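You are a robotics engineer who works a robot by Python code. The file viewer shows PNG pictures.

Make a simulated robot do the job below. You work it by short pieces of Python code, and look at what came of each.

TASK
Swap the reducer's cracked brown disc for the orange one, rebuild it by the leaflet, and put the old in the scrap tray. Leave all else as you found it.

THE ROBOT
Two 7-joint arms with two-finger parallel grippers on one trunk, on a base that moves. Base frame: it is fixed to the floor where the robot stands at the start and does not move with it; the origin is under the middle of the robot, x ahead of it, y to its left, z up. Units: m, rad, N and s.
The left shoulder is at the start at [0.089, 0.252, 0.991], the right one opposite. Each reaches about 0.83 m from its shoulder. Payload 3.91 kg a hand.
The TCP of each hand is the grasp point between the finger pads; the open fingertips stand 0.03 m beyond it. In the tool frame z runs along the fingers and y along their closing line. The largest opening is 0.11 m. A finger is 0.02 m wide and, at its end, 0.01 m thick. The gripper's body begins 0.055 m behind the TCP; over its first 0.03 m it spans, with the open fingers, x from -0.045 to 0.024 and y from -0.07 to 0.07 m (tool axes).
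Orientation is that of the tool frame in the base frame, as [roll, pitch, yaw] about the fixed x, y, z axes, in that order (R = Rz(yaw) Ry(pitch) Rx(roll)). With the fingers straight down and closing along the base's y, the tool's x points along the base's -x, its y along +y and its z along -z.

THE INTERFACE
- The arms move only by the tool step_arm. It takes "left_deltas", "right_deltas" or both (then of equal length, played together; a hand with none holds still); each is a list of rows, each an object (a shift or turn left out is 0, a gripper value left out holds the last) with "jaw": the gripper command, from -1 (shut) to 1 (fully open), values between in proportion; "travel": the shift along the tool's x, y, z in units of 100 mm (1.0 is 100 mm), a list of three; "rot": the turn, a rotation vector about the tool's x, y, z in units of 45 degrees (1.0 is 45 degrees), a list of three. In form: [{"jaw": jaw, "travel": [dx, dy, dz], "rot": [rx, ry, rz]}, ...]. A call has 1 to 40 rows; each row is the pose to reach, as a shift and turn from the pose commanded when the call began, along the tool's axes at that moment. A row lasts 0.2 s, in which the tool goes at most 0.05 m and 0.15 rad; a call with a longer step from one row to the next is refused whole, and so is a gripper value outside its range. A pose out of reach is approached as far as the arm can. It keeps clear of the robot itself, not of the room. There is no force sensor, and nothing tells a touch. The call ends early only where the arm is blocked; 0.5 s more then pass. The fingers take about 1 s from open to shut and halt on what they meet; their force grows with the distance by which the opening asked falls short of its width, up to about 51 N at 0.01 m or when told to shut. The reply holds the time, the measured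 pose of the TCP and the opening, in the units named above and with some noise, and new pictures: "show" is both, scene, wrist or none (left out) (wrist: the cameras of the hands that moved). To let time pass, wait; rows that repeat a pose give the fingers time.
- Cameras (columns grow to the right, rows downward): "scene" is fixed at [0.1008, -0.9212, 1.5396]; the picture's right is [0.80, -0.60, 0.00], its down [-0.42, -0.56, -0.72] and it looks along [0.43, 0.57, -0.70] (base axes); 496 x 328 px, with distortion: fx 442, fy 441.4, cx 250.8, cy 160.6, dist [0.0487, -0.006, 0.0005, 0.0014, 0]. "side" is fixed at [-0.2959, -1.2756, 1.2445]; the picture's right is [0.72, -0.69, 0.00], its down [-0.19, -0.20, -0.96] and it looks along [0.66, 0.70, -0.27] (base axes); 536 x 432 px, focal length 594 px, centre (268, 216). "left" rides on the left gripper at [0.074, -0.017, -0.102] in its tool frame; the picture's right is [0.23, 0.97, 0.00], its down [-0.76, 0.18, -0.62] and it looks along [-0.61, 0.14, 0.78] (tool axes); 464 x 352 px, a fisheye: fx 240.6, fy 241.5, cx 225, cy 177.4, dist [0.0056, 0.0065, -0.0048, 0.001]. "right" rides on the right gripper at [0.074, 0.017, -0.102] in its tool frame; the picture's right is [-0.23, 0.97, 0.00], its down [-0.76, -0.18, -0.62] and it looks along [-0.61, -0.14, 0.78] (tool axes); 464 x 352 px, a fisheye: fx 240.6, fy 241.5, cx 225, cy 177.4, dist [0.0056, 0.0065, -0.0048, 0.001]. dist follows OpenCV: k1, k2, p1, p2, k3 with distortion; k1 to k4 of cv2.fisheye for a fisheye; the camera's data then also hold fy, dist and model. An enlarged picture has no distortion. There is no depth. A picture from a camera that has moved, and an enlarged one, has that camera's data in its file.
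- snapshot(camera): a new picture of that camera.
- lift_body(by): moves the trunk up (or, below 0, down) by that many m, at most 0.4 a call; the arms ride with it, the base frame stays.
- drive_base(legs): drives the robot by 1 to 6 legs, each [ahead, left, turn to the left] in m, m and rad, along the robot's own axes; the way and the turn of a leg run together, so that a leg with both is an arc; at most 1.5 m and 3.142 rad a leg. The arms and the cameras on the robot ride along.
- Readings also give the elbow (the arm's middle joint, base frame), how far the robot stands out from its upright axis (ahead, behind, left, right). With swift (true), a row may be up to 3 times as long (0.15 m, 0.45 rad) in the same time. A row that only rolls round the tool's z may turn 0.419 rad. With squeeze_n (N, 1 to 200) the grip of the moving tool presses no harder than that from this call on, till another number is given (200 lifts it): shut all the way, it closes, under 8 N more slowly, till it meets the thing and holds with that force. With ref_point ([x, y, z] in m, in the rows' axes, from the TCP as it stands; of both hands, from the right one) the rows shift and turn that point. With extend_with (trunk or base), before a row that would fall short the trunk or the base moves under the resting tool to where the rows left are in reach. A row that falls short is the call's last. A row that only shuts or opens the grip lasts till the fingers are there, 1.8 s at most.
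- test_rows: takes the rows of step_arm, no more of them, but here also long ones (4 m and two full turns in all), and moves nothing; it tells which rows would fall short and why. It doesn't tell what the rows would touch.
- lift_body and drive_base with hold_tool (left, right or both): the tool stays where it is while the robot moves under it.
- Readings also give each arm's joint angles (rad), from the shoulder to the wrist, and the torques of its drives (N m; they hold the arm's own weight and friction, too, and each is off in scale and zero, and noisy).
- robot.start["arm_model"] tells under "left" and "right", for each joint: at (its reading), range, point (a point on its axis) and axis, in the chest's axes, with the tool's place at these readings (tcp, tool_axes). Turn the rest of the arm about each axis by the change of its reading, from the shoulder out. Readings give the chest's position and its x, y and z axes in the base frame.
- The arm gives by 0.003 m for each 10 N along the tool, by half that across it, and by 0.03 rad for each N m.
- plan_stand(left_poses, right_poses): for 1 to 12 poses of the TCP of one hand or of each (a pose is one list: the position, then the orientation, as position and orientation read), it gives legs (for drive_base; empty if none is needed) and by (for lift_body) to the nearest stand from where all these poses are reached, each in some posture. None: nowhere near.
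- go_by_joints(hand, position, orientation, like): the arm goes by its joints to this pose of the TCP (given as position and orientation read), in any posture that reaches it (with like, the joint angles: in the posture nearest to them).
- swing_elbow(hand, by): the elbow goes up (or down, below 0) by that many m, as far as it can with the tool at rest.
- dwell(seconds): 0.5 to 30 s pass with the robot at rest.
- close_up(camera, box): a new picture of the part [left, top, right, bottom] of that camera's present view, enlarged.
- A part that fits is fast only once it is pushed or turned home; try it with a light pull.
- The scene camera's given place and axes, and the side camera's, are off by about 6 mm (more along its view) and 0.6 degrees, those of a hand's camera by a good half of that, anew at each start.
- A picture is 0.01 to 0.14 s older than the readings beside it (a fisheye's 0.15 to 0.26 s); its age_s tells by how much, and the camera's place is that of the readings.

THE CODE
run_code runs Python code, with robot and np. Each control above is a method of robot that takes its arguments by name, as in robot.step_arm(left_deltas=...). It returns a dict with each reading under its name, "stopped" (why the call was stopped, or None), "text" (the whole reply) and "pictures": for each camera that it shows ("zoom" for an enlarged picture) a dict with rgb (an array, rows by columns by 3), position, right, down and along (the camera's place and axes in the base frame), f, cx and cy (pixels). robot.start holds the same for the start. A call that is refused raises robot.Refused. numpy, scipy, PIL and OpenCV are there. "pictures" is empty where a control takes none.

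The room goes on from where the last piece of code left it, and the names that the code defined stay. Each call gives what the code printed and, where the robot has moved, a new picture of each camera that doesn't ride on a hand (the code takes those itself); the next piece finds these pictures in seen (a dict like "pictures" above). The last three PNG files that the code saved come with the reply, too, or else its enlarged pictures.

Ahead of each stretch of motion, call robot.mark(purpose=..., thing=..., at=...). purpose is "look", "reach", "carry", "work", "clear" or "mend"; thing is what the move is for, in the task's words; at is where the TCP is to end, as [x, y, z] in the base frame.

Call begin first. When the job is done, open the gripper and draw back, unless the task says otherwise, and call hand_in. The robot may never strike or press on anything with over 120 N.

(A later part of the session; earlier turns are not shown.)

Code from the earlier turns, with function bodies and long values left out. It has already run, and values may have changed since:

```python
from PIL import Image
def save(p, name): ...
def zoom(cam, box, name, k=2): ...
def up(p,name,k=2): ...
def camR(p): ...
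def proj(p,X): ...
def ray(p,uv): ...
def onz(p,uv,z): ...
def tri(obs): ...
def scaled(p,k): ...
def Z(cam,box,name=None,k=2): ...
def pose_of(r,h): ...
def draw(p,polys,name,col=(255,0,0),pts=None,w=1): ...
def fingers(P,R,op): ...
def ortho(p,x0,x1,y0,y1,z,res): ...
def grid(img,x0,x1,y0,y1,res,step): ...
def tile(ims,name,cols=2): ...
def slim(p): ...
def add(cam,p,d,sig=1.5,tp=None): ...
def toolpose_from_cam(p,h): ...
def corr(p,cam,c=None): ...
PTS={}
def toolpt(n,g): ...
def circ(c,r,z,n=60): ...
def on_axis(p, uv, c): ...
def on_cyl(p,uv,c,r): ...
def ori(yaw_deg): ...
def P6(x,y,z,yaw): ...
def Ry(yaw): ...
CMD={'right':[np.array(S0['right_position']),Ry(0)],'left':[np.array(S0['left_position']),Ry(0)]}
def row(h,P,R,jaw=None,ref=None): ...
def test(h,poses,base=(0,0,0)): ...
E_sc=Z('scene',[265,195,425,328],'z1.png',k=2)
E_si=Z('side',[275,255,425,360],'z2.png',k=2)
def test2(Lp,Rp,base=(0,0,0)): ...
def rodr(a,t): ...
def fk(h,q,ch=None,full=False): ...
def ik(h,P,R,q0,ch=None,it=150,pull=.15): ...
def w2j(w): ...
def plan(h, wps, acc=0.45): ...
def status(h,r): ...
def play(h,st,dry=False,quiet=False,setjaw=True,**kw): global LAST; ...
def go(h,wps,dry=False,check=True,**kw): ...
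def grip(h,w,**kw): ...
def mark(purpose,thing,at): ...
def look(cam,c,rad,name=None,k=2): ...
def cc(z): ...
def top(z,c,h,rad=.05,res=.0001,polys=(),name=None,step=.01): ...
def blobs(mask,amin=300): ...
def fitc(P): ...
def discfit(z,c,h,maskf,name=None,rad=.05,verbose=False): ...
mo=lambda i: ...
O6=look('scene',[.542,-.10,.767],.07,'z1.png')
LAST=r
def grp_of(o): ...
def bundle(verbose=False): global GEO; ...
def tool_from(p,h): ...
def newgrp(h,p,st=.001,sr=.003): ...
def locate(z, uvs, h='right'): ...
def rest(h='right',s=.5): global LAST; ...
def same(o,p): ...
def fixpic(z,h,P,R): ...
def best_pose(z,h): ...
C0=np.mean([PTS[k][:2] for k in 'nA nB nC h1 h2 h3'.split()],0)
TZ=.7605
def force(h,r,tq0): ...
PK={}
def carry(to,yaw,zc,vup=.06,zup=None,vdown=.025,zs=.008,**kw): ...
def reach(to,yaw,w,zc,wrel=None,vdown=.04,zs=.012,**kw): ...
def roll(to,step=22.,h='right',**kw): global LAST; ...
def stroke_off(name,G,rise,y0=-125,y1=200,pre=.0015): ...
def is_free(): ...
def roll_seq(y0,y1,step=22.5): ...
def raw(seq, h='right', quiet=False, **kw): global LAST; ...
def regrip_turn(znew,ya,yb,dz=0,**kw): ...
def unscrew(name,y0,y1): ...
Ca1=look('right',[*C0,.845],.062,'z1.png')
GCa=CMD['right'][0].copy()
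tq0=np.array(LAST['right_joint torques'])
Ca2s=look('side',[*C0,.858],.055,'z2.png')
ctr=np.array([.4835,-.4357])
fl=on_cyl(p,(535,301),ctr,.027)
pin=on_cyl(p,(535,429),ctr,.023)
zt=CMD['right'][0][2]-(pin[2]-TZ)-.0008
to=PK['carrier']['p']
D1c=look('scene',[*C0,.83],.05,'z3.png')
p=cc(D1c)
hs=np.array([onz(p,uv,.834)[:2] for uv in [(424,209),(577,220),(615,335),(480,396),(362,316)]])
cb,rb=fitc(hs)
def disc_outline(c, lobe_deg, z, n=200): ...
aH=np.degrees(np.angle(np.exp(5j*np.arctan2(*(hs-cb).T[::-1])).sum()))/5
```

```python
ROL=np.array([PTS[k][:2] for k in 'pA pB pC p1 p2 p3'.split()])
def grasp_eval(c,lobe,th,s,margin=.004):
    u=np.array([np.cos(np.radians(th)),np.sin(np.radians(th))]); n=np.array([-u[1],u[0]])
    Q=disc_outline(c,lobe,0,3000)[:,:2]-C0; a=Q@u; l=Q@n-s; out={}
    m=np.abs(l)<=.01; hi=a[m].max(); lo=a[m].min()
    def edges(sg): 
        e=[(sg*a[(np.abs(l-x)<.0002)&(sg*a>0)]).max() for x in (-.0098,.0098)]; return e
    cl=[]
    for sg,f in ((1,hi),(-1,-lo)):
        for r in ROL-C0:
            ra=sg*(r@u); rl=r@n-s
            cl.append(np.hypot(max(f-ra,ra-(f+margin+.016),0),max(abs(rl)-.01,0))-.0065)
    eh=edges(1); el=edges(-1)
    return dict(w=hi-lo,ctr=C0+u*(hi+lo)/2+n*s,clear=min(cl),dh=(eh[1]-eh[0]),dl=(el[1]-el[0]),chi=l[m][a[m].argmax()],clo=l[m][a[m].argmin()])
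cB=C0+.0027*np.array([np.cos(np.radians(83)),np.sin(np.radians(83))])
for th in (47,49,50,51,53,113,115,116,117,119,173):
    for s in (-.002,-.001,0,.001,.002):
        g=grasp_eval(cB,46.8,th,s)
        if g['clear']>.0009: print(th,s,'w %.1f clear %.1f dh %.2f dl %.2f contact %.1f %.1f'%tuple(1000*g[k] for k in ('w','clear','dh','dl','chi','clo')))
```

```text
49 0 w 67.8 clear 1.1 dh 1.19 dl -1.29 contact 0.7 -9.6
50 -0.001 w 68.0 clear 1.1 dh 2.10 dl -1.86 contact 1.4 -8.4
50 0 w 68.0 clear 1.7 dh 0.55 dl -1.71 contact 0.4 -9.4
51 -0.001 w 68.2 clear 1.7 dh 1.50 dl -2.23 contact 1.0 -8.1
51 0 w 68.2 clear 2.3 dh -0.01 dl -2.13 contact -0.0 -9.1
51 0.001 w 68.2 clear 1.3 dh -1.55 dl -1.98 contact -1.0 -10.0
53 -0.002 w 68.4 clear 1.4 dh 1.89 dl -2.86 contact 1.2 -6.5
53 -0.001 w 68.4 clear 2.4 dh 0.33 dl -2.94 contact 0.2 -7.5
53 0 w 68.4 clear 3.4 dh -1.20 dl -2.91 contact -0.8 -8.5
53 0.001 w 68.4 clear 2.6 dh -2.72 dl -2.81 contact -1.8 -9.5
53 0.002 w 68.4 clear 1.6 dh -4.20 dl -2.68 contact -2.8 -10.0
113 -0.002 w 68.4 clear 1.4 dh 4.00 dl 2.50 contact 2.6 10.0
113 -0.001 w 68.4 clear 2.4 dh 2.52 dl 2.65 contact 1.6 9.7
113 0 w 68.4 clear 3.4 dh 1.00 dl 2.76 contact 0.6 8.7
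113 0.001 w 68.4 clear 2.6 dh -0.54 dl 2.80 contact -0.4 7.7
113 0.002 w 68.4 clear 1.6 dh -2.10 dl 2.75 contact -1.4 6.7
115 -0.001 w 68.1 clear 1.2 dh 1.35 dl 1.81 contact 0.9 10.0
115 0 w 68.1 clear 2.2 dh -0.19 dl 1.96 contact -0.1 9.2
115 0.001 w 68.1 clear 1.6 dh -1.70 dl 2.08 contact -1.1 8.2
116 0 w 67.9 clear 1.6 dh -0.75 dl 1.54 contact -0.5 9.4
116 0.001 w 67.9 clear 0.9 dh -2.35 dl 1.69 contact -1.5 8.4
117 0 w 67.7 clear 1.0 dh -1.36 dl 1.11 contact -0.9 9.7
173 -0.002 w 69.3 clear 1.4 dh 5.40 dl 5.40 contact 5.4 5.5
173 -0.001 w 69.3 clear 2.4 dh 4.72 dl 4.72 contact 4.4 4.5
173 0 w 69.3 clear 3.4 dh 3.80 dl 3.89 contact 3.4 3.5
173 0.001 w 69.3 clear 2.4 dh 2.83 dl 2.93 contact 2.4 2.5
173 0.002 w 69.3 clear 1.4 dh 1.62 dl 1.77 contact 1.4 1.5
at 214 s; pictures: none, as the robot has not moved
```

```python
mark('clear','red carrier of the reducer',CMD['right'][0]+[0,0,.04])
grip('right',.034,quiet=True)
g=grasp_eval(cB,46.8,173,0); print(g)
tb=np.r_[g['ctr'],.8565]
mark('reach','blue disc of the reducer',tb)
go('right',[dict(z=.85,v=.12,r=.005),dict(p=[.525,-.24,.91],yaw=0,w=.045,r=.03),dict(p=[tb[0],tb[1],.91],yaw=-92,w=.079,r=.008),dict(z=.89,yaw=-97,v=.06)]); rest()
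Bl1=look('right',[*C0,.835],.062,'z1.png'); Bl1s=look('side',[*C0,.845],.055,'z2.png')
p=cc(O6); oc2=onz(p,(498,338),TZ+.008); print(oc2, onz(p,(318,254),.7735), onz(p,(330,180),.7735))
top(O6,oc2,.7735,rad=.07,res=.00015,name='z3.png');
```

```text
{'w': np.float64(0.0692506740644803), 'ctr': array([ 0.4837, -0.4362]), 'clear': np.float64(0.0034395095901532157), 'dh': np.float64(0.0038034524046688563), 'dl': np.float64(0.0038875756810986643), 'chi': np.float64(0.0033885549378607385), 'clo': np.float64(0.003536722793682192)}
t=218.7 right P=[ 0.4844 -0.4347  0.8893] dP(mm)=[ 0.7  1.5 -0.7] dR(mrad)=[ 2. -3.  0.] yaw=-97.0 open=0.0783 q=[ 2.26  1.28 -1.38  1.8   1.65 -1.81  2.23] chz=1.0026 
t=219.2 right P=[ 0.4843 -0.4348  0.8894] dP(mm)=[ 0.6  1.4 -0.6] dR(mrad)=[ 2. -3.  0.] yaw=-97.0 open=0.0783 q=[ 2.26  1.28 -1.38  1.8   1.65 -1.81  2.23] chz=1.0026 
[ 0.5412 -0.1013  0.7685] [ 0.5226 -0.0578  0.7735] [ 0.5384 -0.037   0.7735]
at 219 s; pictures: scene, side, z1.png, z2.png, z3.png
```

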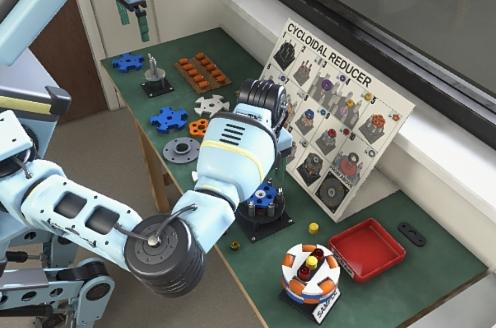

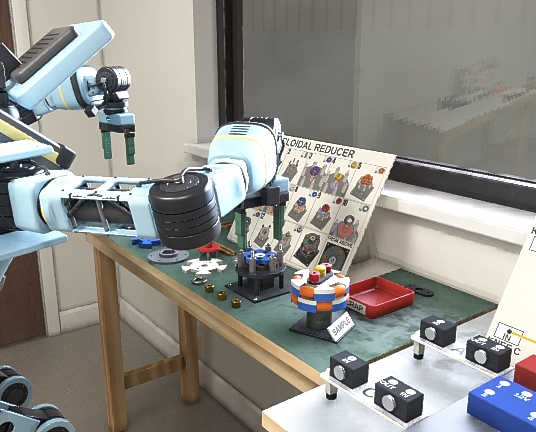

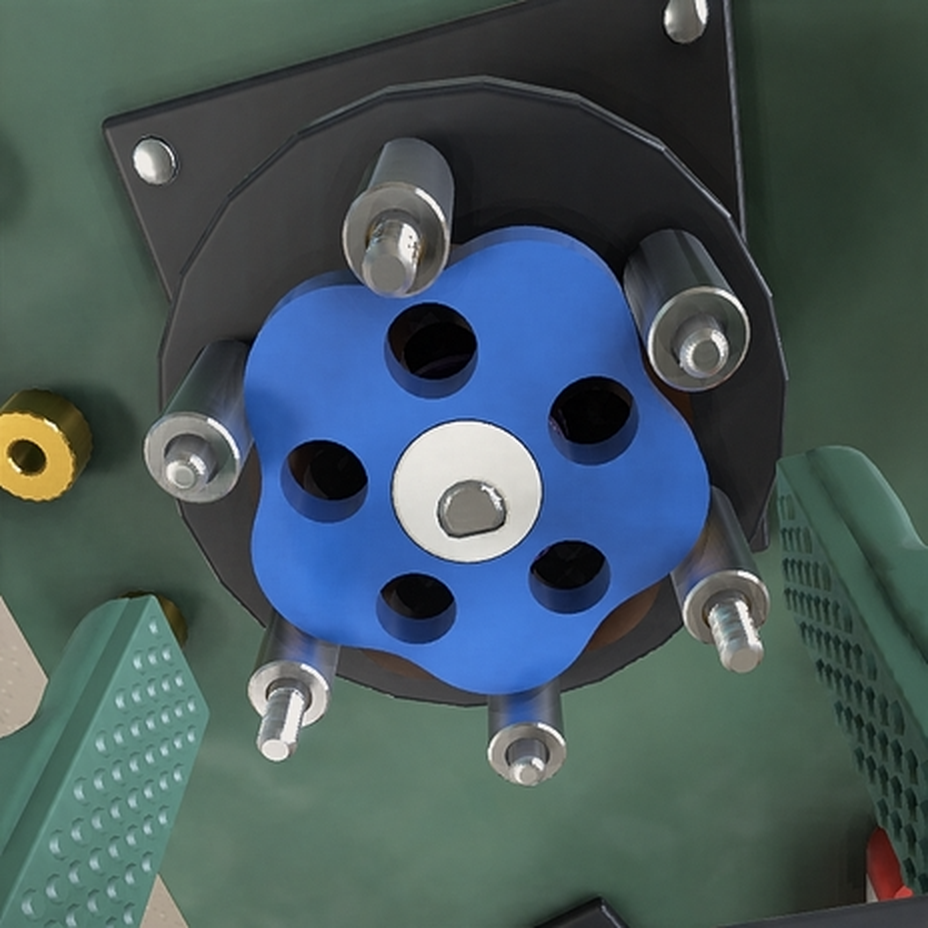

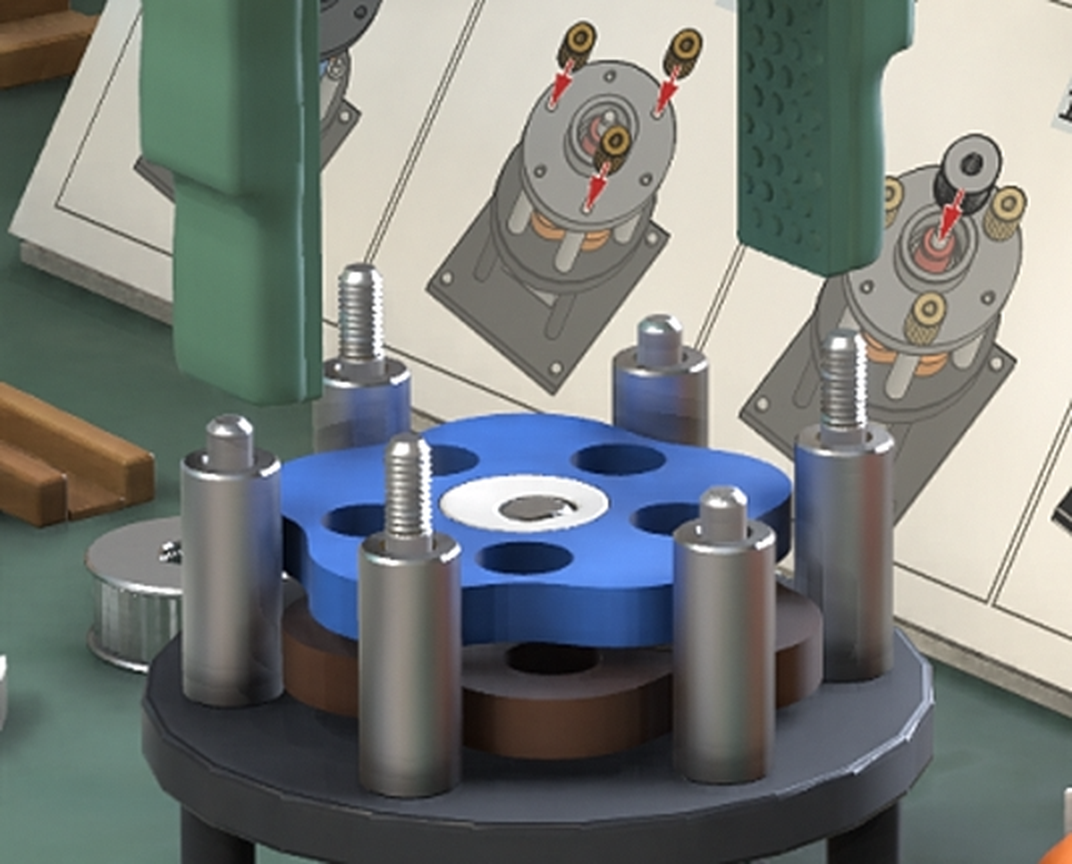

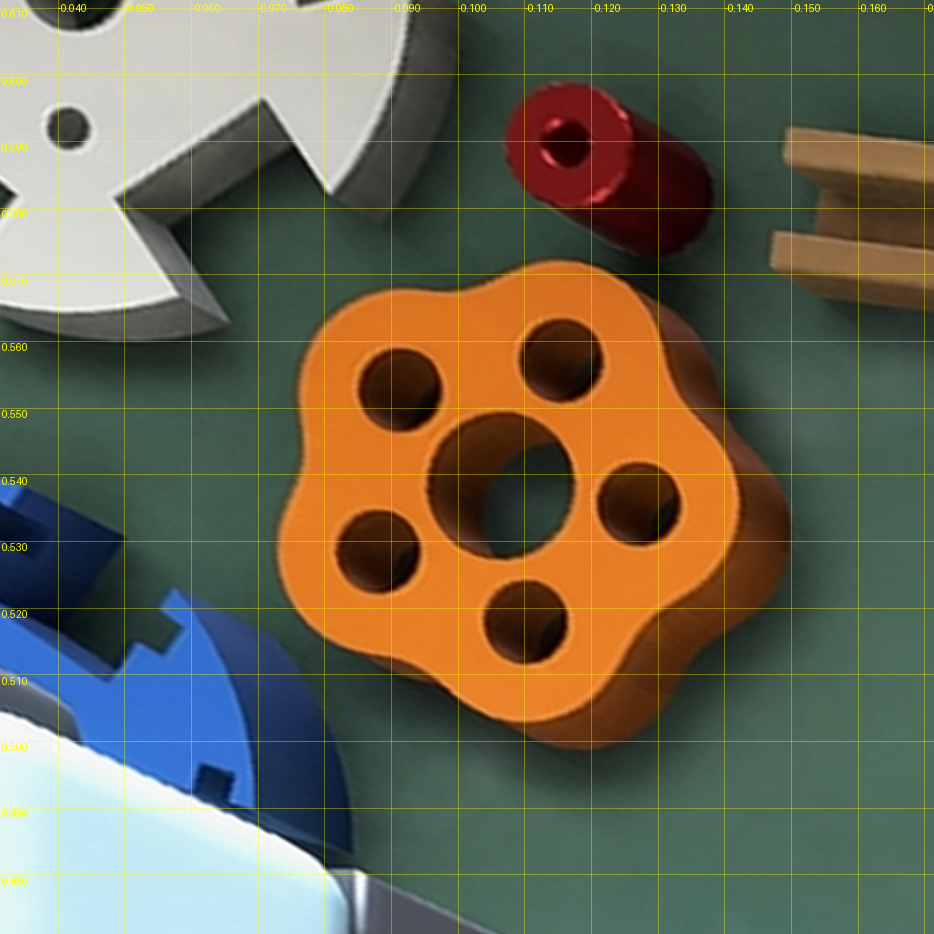

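```python
uv=dict(pB=(385,272),p2=(703,353),p1=(185,470),pA=(276,747),p3=(526,772),pC=(740,655),S1=(154,161))
P,R=locate(Bl1,uv)
def truepic(z,P,R): return fixpic(z,'right',P,R)
Bl1t=truepic(Bl1,P,R); p=cc(Bl1t)
hs=np.array([onz(p,u,.834)[:2] for u in [(431,350),(593,420),(569,576),(416,607),(325,481)]]); cb,rb=fitc(hs); aH=np.degrees(np.angle(np.exp(5j*np.arctan2(*(hs-cb).T[::-1])).sum()))/5
print('blue',cb-C0,rb,aH,'ecc',onz(p,(467,491),.834)[:2]-C0,'shaft',onz(p,(473,508),.8335)[:2]-C0)
BLUE0=(cb.copy(),aH)
tip=P+R@[0,0,.03]; d=C0-tip[:2]; print('off',d*1000)
```

```text
locate: P [ 0.484  -0.4362  0.8906] rot [-0.3 -1.   0.8] rms px 1.27 cmd [ 0.4837 -0.4362  0.89  ]
blue [0.0006 0.003 ] 0.021004297627418865 10.917981119884896 ecc [0.0007 0.0032] shaft [0.0005 0.0001]
off [-0.3027  0.0111]
at 219 s; pictures: none, as the robot has not moved
```

```python
go('right',[dict(p=[C0[0]-.0002,C0[1],.866],v=.06,r=.002),dict(z=.8565,v=.03)])
grip('right',0,squeeze_n=30); 
GBl=CMD['right'][0].copy(); tq0=np.array(LAST['right_joint torques'])
Bl2s=look('side',[*C0,.835],.05,'z2.png')
mark('carry','blue disc of the reducer',[.432,-.535,.791])
go('right',[dict(z=GBl[2]+.012,v=.02)]); print(force('right',LAST,tq0)); rest()
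Bl3=look('right',[*C0,.84],.062,'z1.png'); Bl3s=look('side',[*C0,.835],.05,'z3.png')
```

```text
t=220.6 right P=[ 0.4836 -0.4366  0.8567] dP(mm)=[ 0.1 -0.4  0.2] dR(mrad)=[ 2. -2.  0.] yaw=-97.0 open=0.0783 q=[ 2.2   1.3  -1.4   1.83  1.61 -1.73  2.22] chz=1.0026 
t=221.4 right P=[ 0.4843 -0.4374  0.8558] dP(mm)=[ 0.8 -1.2 -0.7] dR(mrad)=[ 2. -2.  0.] yaw=-97.0 open=0.0684 q=[ 2.2   1.3  -1.4   1.83  1.61 -1.73  2.22] chz=1.0026 
t=222.5 right P=[ 0.4843 -0.4377  0.8684] dP(mm)=[ 0.8 -1.5 -0.1] dR(mrad)=[ 2. -2.  0.] yaw=-97.0 open=0.0684 q=[ 2.21  1.29 -1.38  1.82  1.62 -1.76  2.22] chz=1.0026 
(array([ 2.1,  1.1, -0.1]), array([ 0.52, -1.09, -0.1 , -0.23,  0.  , -0.01,  0.01]))
t=223.0 right P=[ 0.4844 -0.4376  0.8684] dP(mm)=[ 0.9 -1.4 -0.1] dR(mrad)=[ 2. -2.  0.] yaw=-97.0 open=0.0684 q=[ 2.21  1.29 -1.38  1.82  1.62 -1.76  2.22] chz=1.0026
at 223 s; pictures: scene, side, z2.png, z1.png, z3.png
```

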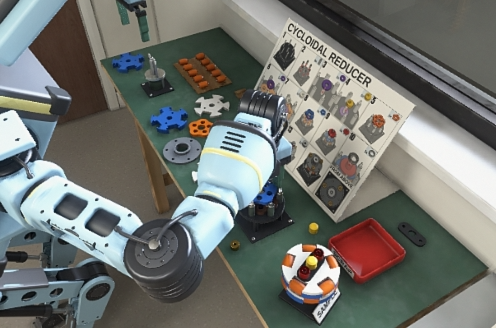

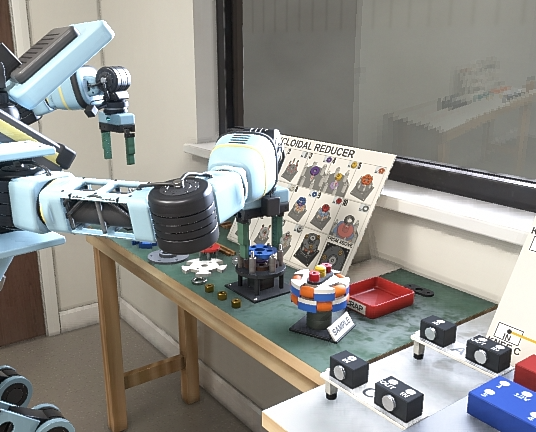

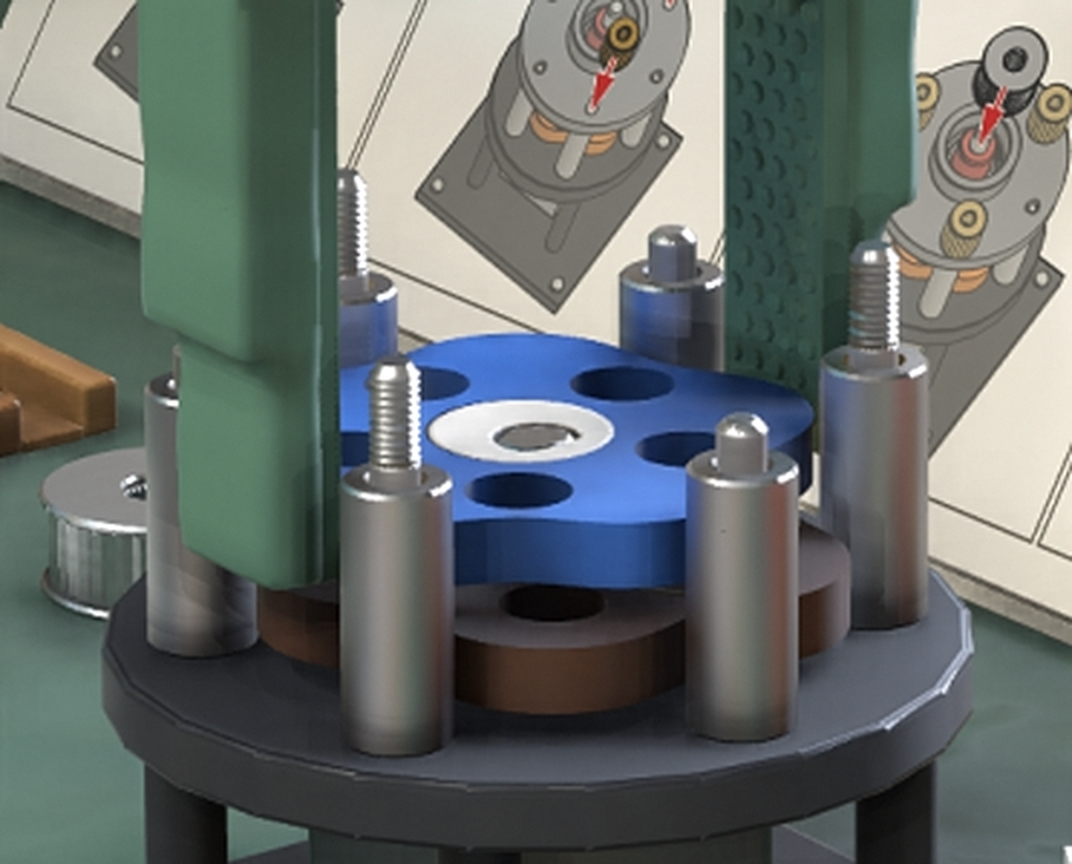

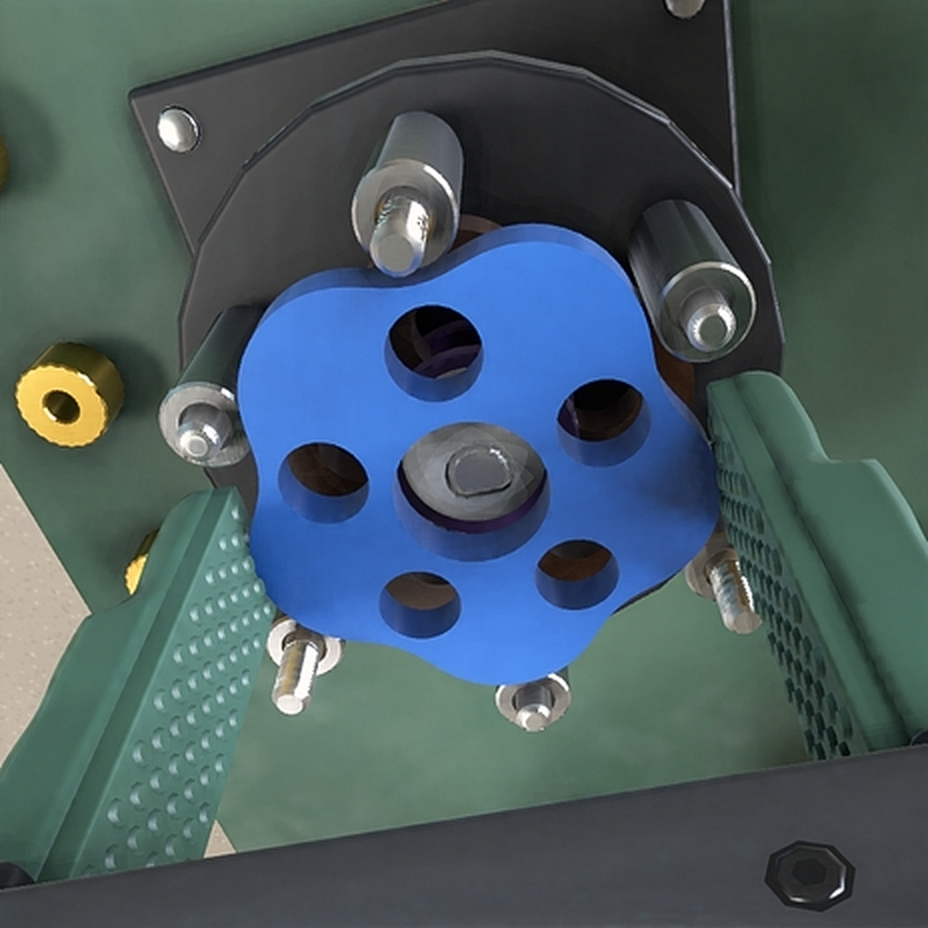

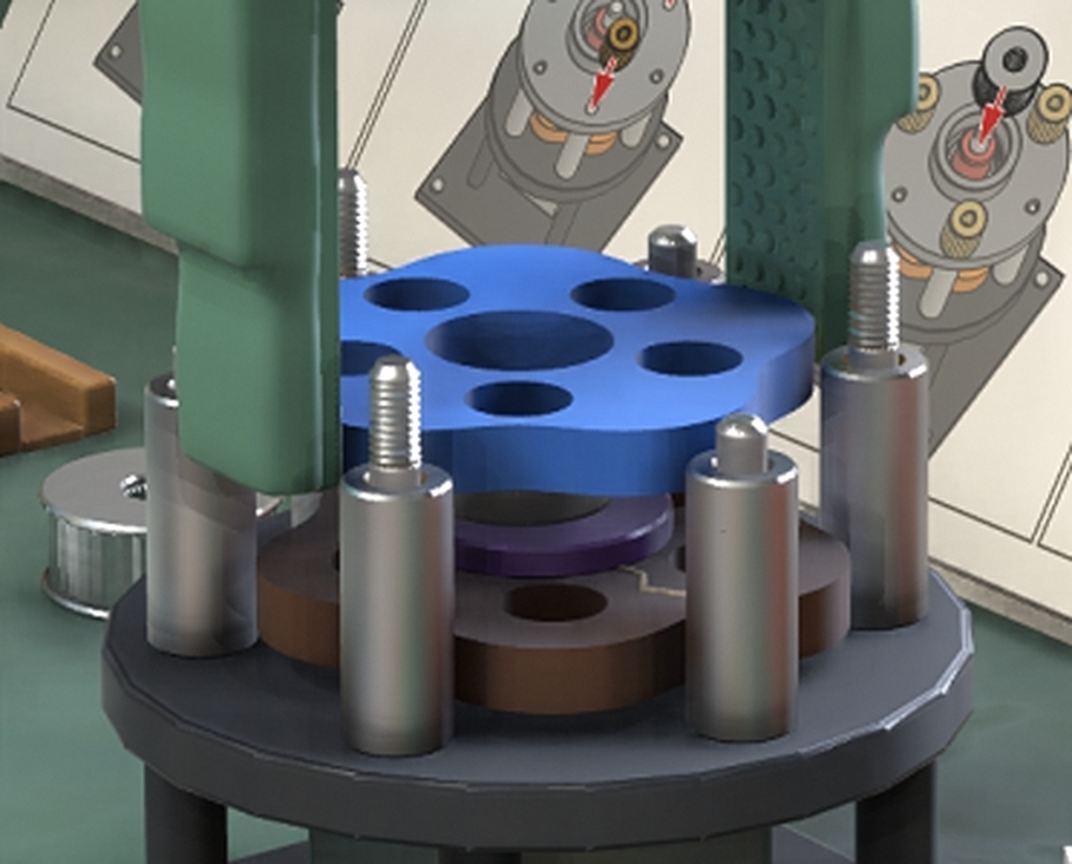

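```python
REF={}
P,R=locate(Bl3,dict(pB=(393,252),p2=(714,327),p1=(195,444),pA=(290,703),p3=(533,718),S1=(179,129)))
def inhand(z,uvs,ztool):
    # points on the plane z_tool=const, in tool axes (independent of the arm's readings)
    q=corr(fixpic(z,'right',np.zeros(3),np.eye(3)),'right'); return np.array([onz(q,u,ztool)[:2] for u in uvs])
def pent(H):
    c,r=fitc(H); return c,r,np.degrees(np.angle(np.exp(5j*np.arctan2(*(H-c).T[::-1])).sum()))/5
for zt in (.0225,.0235): print(zt,pent(inhand(Bl3,[(434,353),(604,422),(577,574),(420,605),(323,483)],zt)))
PK['blue']=dict(g=GBl.copy(),yaw=-97,p=np.array([.432,-.536,GBl[2]-(.826-TZ)-.0003]),pyaw=-97)
to=PK['blue']['p']; mark('carry','blue disc of the reducer',to)
go('right',[dict(z=.887,v=.05,r=.002),dict(z=.905,v=.1,r=.008),dict(p=[to[0],to[1],.905],v=.15,r=.012),dict(z=to[2]+.008,v=.12,r=.003),dict(z=to[2],v=.02)]); rest()
print(LAST['right_joint torques'])
PK['blue']['pic']=look('right',[*to[:2],.768],.06,'z1.png'); look('side',[.45,-.52,.81],.1,'z2.png'); E1c=look('scene',[*C0,.825],.05,'z3.png')
```

```text
locate: P [ 0.4832 -0.4374  0.8681] rot [-1.5  3.1 -1.4] rms px 1.24 cmd [ 0.4835 -0.4362  0.8685]
0.0225 (array([0.0045, 0.    ]), np.float64(0.020980814483873806), np.float64(-0.0044534656209804825))
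0.0235 (array([ 0.004 , -0.0001]), np.float64(0.021154086429200355), np.float64(-0.004453465620984474))
t=225.9 right P=[ 0.433  -0.5365  0.7912] dP(mm)=[ 1.  -0.5  0.5] dR(mrad)=[ 2. -3.  2.] yaw=-97.0 open=0.0684 q=[ 2.01  1.55 -1.41  1.8   1.56 -1.54  1.94] chz=1.0026 
t=226.4 right P=[ 0.4329 -0.5366  0.7912] dP(mm)=[ 0.9 -0.6  0.5] dR(mrad)=[ 2. -2.  0.] yaw=-97.0 open=0.0684 q=[ 2.01  1.55 -1.41  1.8   1.56 -1.54  1.94] chz=1.0026 
[6.39, 4.78, 10.0, 0.0, 0.17, -0.14, -0.05]
at 226 s; pictures: scene, side, z1.png, z2.png, z3.png
```

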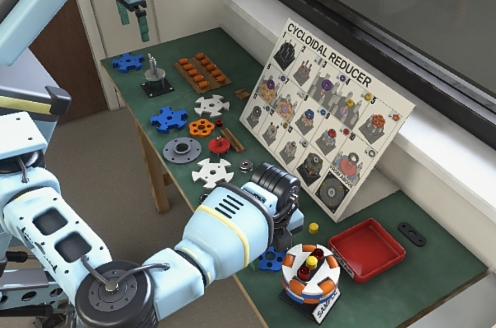

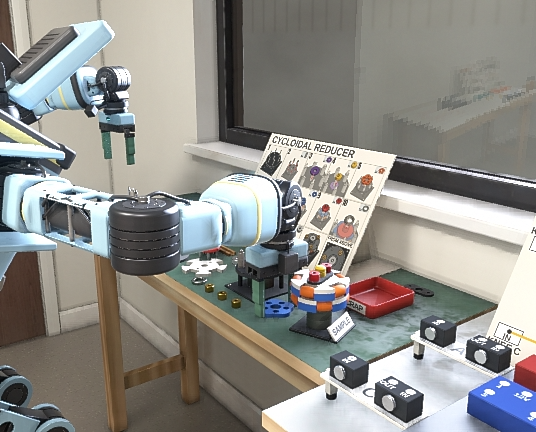

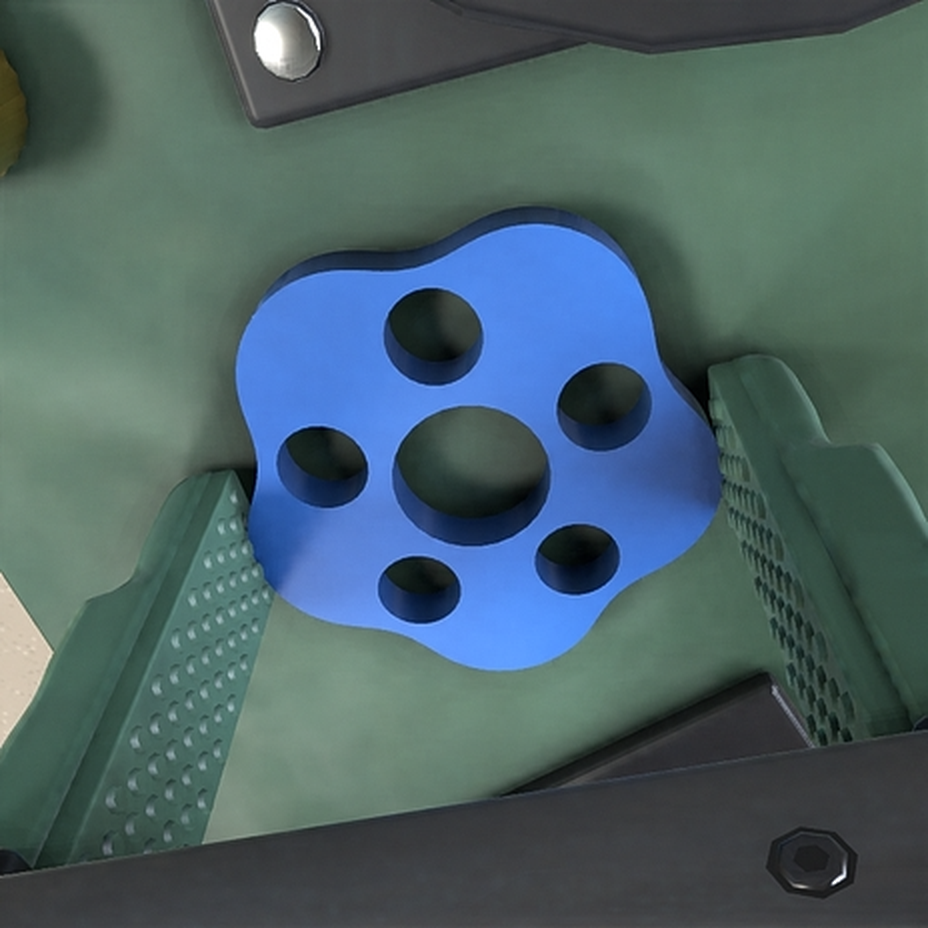

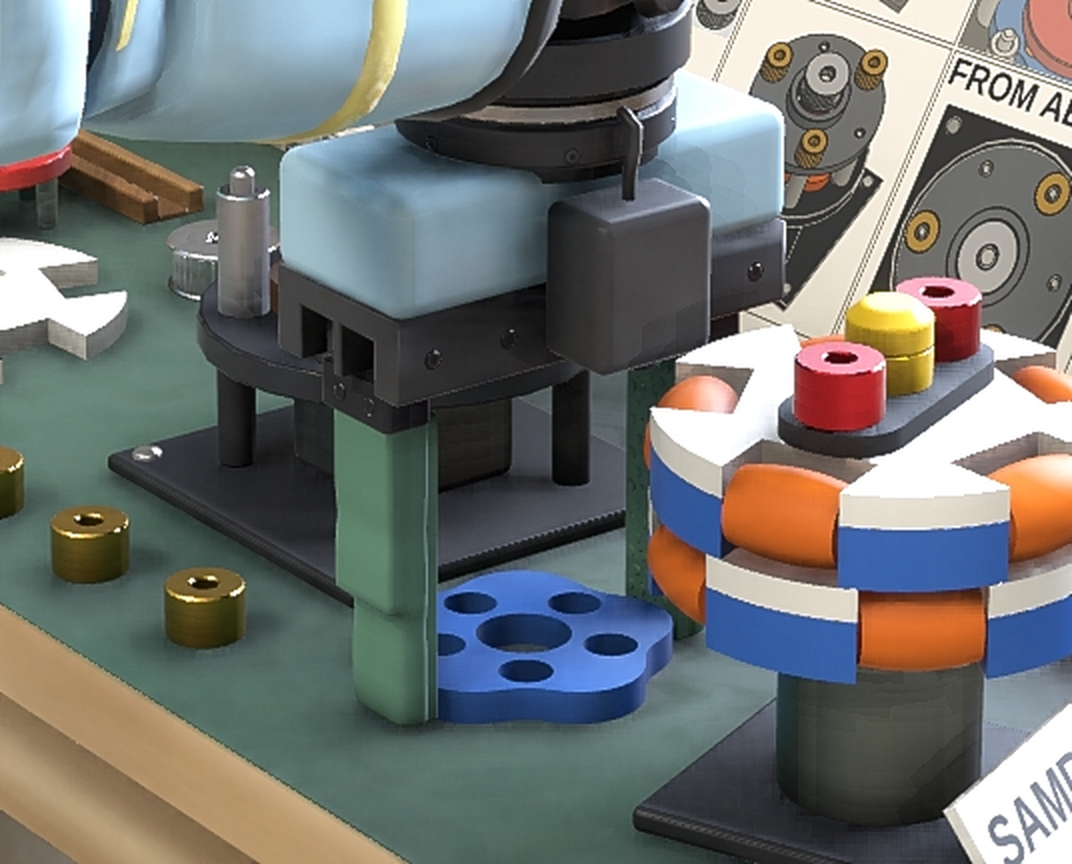

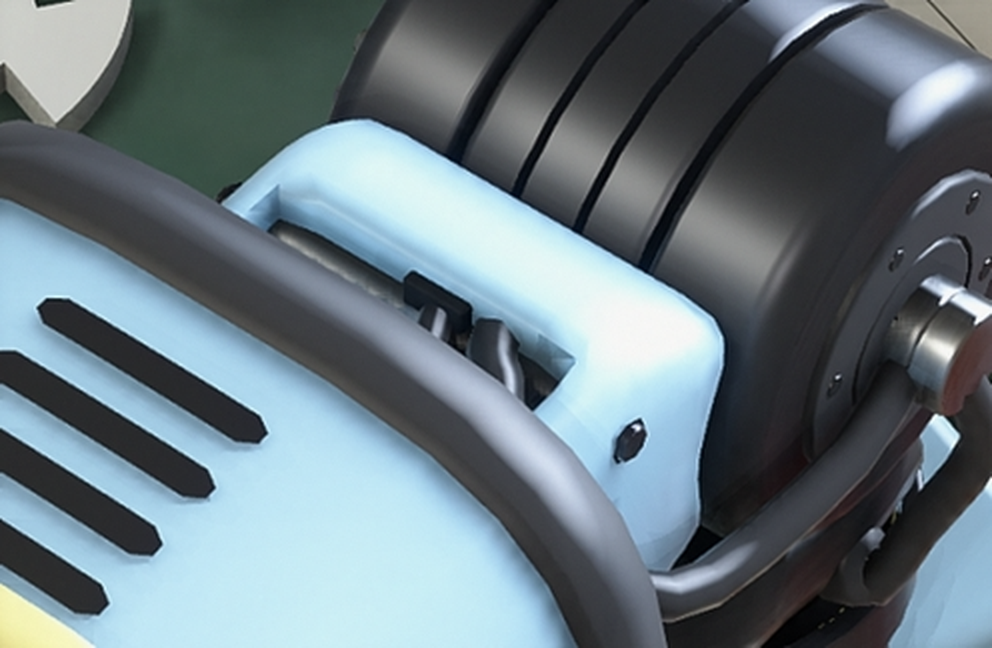

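```python
E2=Z('side',[275,255,425,360],k=2)
d=np.abs(E2['rgb'].astype(int)-E_si['rgb'].astype(int)).sum(2).clip(0,255).astype(np.uint8)
tile([Image.fromarray(E2['rgb'][:700,:620]),Image.fromarray(d[:700,:620]).convert('RGB')],'z1.png')
z=look('side',[.45,-.52,.81],.1); p=cc(z); P=np.array(LAST['right_position']); R=Ry(-97)
bxp=[P+R@np.array(v) for v in [(-.045,-.018,-.058),(-.045,.018,-.058),(-.045,.018,-.095),(-.045,-.018,-.095),(-.045,-.018,-.058),(-.024,-.018,-.058)]]
sc=tri([(corr(E_sc,'scene'),(336,315)),(corr(E_si,'side'),(325,136))])[0]; print(sc, np.linalg.norm(np.linspace(bxp[0],bxp[1],20)[:,:2]-sc[:2],axis=1).min())
draw(p,[np.array(bxp),circ(sc,.053,.855)],'z2.png');
```

```text
[ 0.4375 -0.6379  0.8771] 0.05495948532907989
at 226 s; pictures: z1.png, z2.png
```

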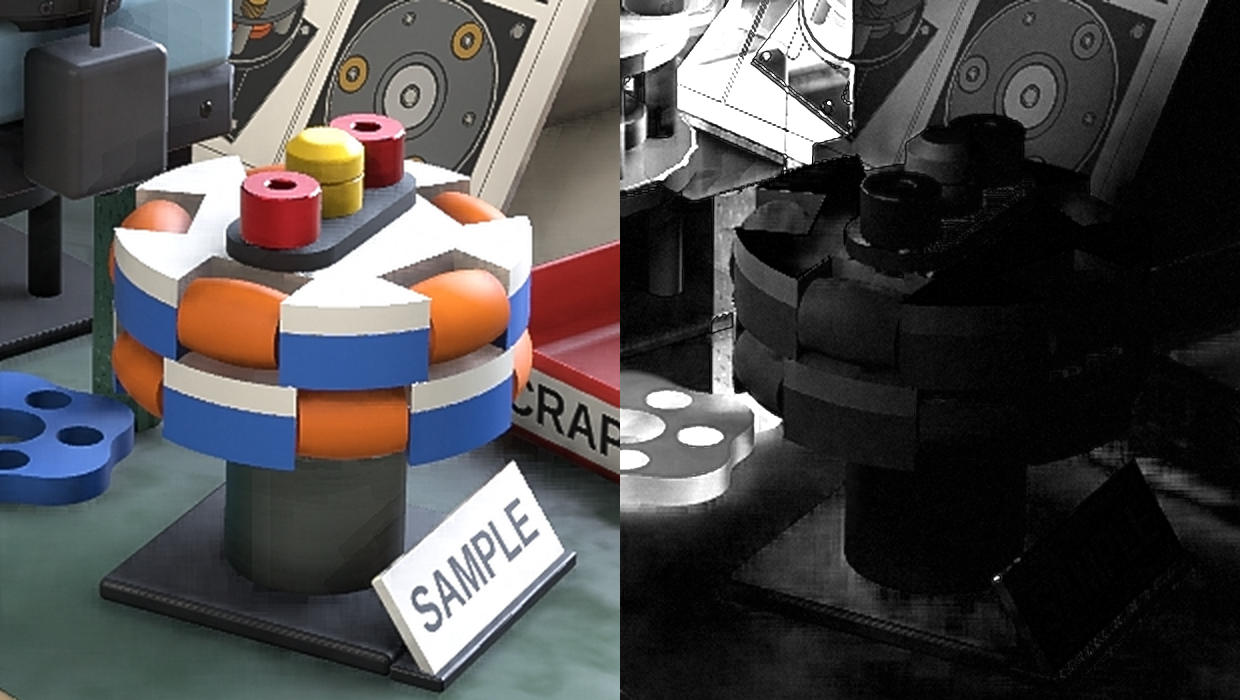

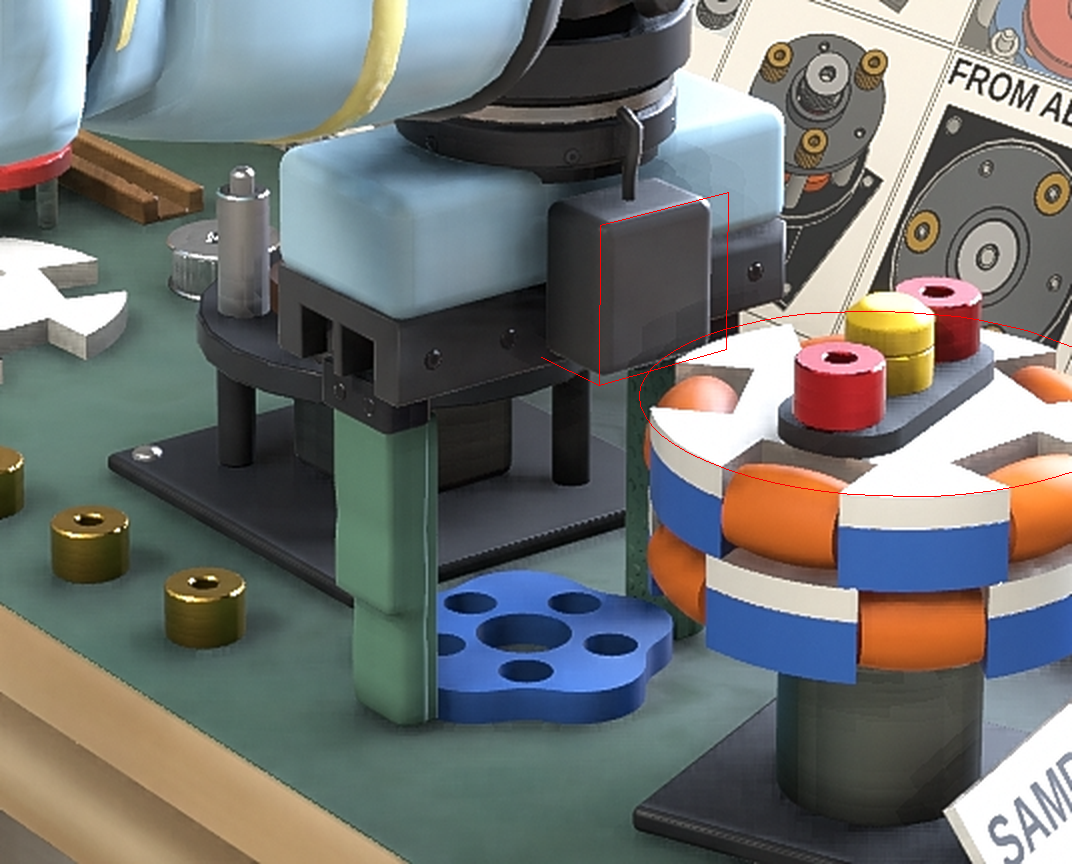

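```python
mark('clear','blue disc of the reducer',CMD['right'][0]+[0,0,.05])
grip('right',.080,quiet=True)
te=np.r_[cB,.8565]; mark('reach','white eccentric of the reducer',te)
go('right',[dict(p=[.432,-.534,.82],v=.12,r=.005),dict(z=.905,v=.15,r=.012),dict(p=[te[0],te[1],.905],w=.036,r=.01),dict(z=.87,v=.1,r=.002),dict(z=te[2],v=.04)]); rest()
Ec1=look('right',[*C0,.83],.062,'z1.png'); Ec1s=look('side',[*C0,.83],.045,'z2.png')
```

```text
t=229.9 right P=[ 0.4836 -0.4335  0.8558] dP(mm)=[-0.5 -0.  -0.7] dR(mrad)=[-1.  4. -4.] yaw=-97.0 open=0.036 q=[ 2.08  1.28 -1.27  1.83  1.59 -1.77  2.24] chz=1.0039 
t=230.4 right P=[ 0.4835 -0.4335  0.8559] dP(mm)=[-0.6 -0.  -0.6] dR(mrad)=[-1.  2. -4.] yaw=-97.0 open=0.036 q=[ 2.08  1.28 -1.26  1.83  1.59 -1.77  2.24] chz=1.0039
at 230 s; pictures: scene, side, z1.png, z2.png
```

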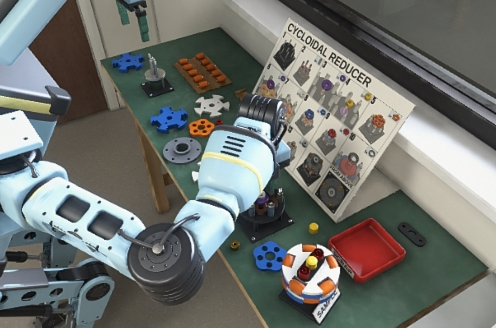

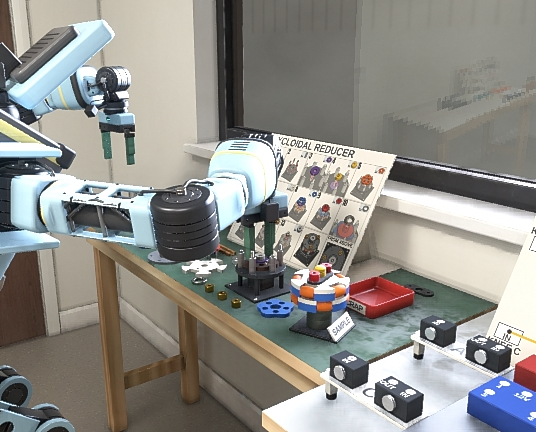

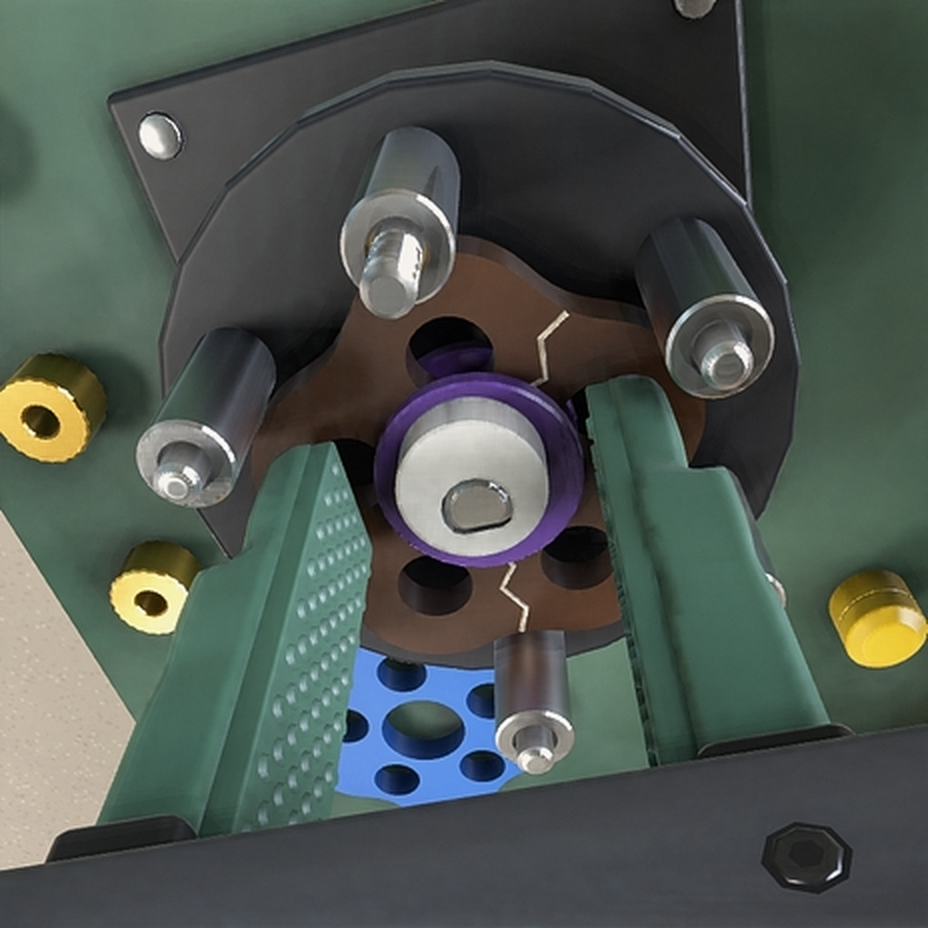

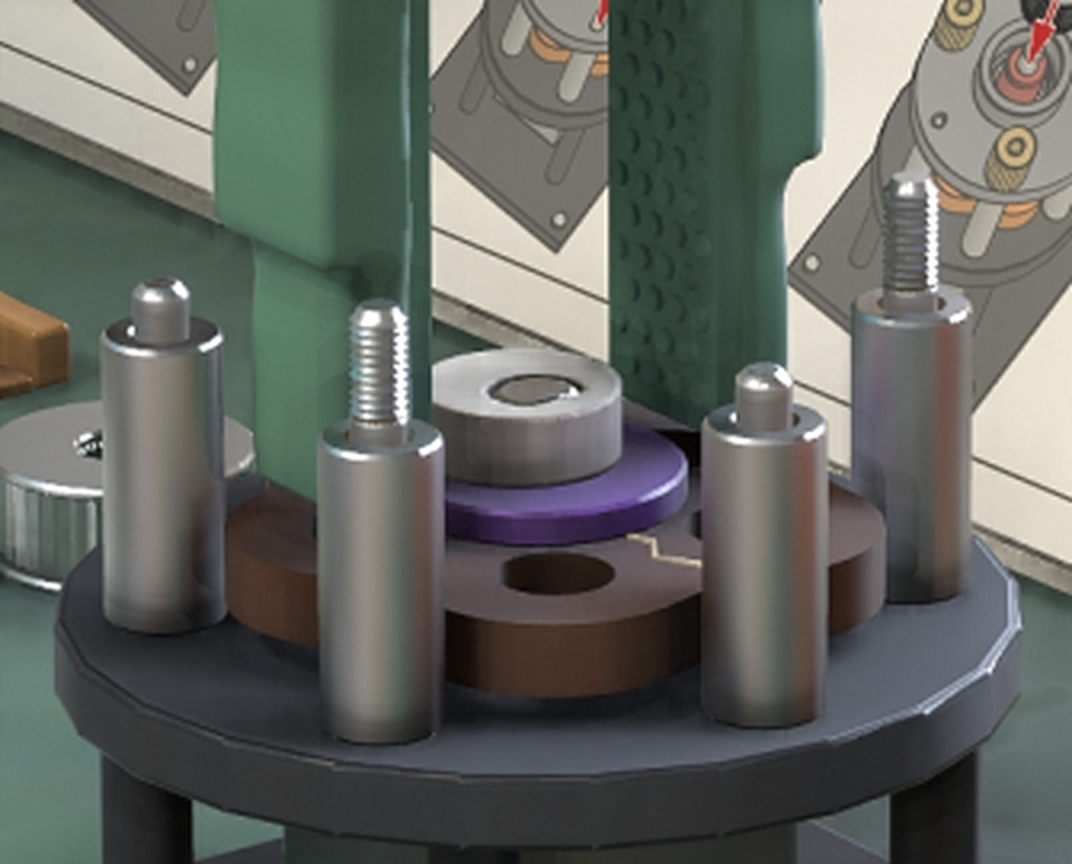

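```python
P,R=locate(Ec1,dict(pB=(386,296),p2=(726,368),p1=(175,487),p3=(536,761),S1=(160,136)))
p=cc(Ec1s); print('spacer',on_axis(p,(689,468),C0),on_cyl(p,(540,516),C0,.016),on_cyl(p,(540,546),C0,.016),'ecc',on_cyl(p,(520,420),cB,.011),on_cyl(p,(520,486),cB,.011))
print('brown top/bottom', on_cyl(p,(560,624),C0-(cB-C0),.0358),on_cyl(p,(560,697),C0-(cB-C0),.0358))
grip('right',0,squeeze_n=25)
GEc=CMD['right'][0].copy(); tq0=np.array(LAST['right_joint torques'])
mark('carry','white eccentric of the reducer',[.465,-.338,.791])
go('right',[dict(z=GEc[2]+.014,v=.02)]); print(force('right',LAST,tq0)); rest()
Ec2=look('right',[*C0,.84],.062,'z1.png'); Ec2z=look('right',[*cB,.846],.022,'z3.png'); Ec2s=look('side',[*C0,.835],.045,'z2.png')
```

```text
locate: P [ 0.4838 -0.434   0.857 ] rot [-6.4  3.9 -3.2] rms px 0.78 cmd [ 0.4841 -0.4335  0.8565]
spacer (0.016, 0.8248) [ 0.4729 -0.4479  0.8254] [ 0.4729 -0.4479  0.822 ] ecc [ 0.4763 -0.4413  0.8335] [ 0.4763 -0.4412  0.8261]
brown top/bottom [ 0.4594 -0.4654  0.8216] [ 0.4594 -0.4654  0.8135]
t=231.4 right P=[ 0.4836 -0.4336  0.856 ] dP(mm)=[-0.5 -0.1 -0.5] dR(mrad)=[ 0.  3. -5.] yaw=-97.0 open=0.0206 q=[ 2.08  1.28 -1.26  1.83  1.59 -1.77  2.24] chz=1.0039 
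t=232.5 right P=[ 0.4841 -0.4333  0.8719] dP(mm)=[0.  0.2 1.4] dR(mrad)=[-1.  3. -2.] yaw=-97.0 open=0.0206 q=[ 2.1   1.28 -1.25  1.82  1.6  -1.8   2.24] chz=1.0039 
(array([ 1.7,  1.2, -0.4]), array([ 0.36, -1.09, -0.25, -0.17,  0.09, -0.05, -0.05]))
t=233.0 right P=[ 0.4841 -0.4333  0.8718] dP(mm)=[0.  0.2 1.3] dR(mrad)=[-1.  3. -2.] yaw=-97.0 open=0.0206 q=[ 2.1   1.28 -1.25  1.82  1.6  -1.8   2.24] chz=1.0039
at 233 s; pictures: scene, side, z1.png, z3.png, z2.png
```

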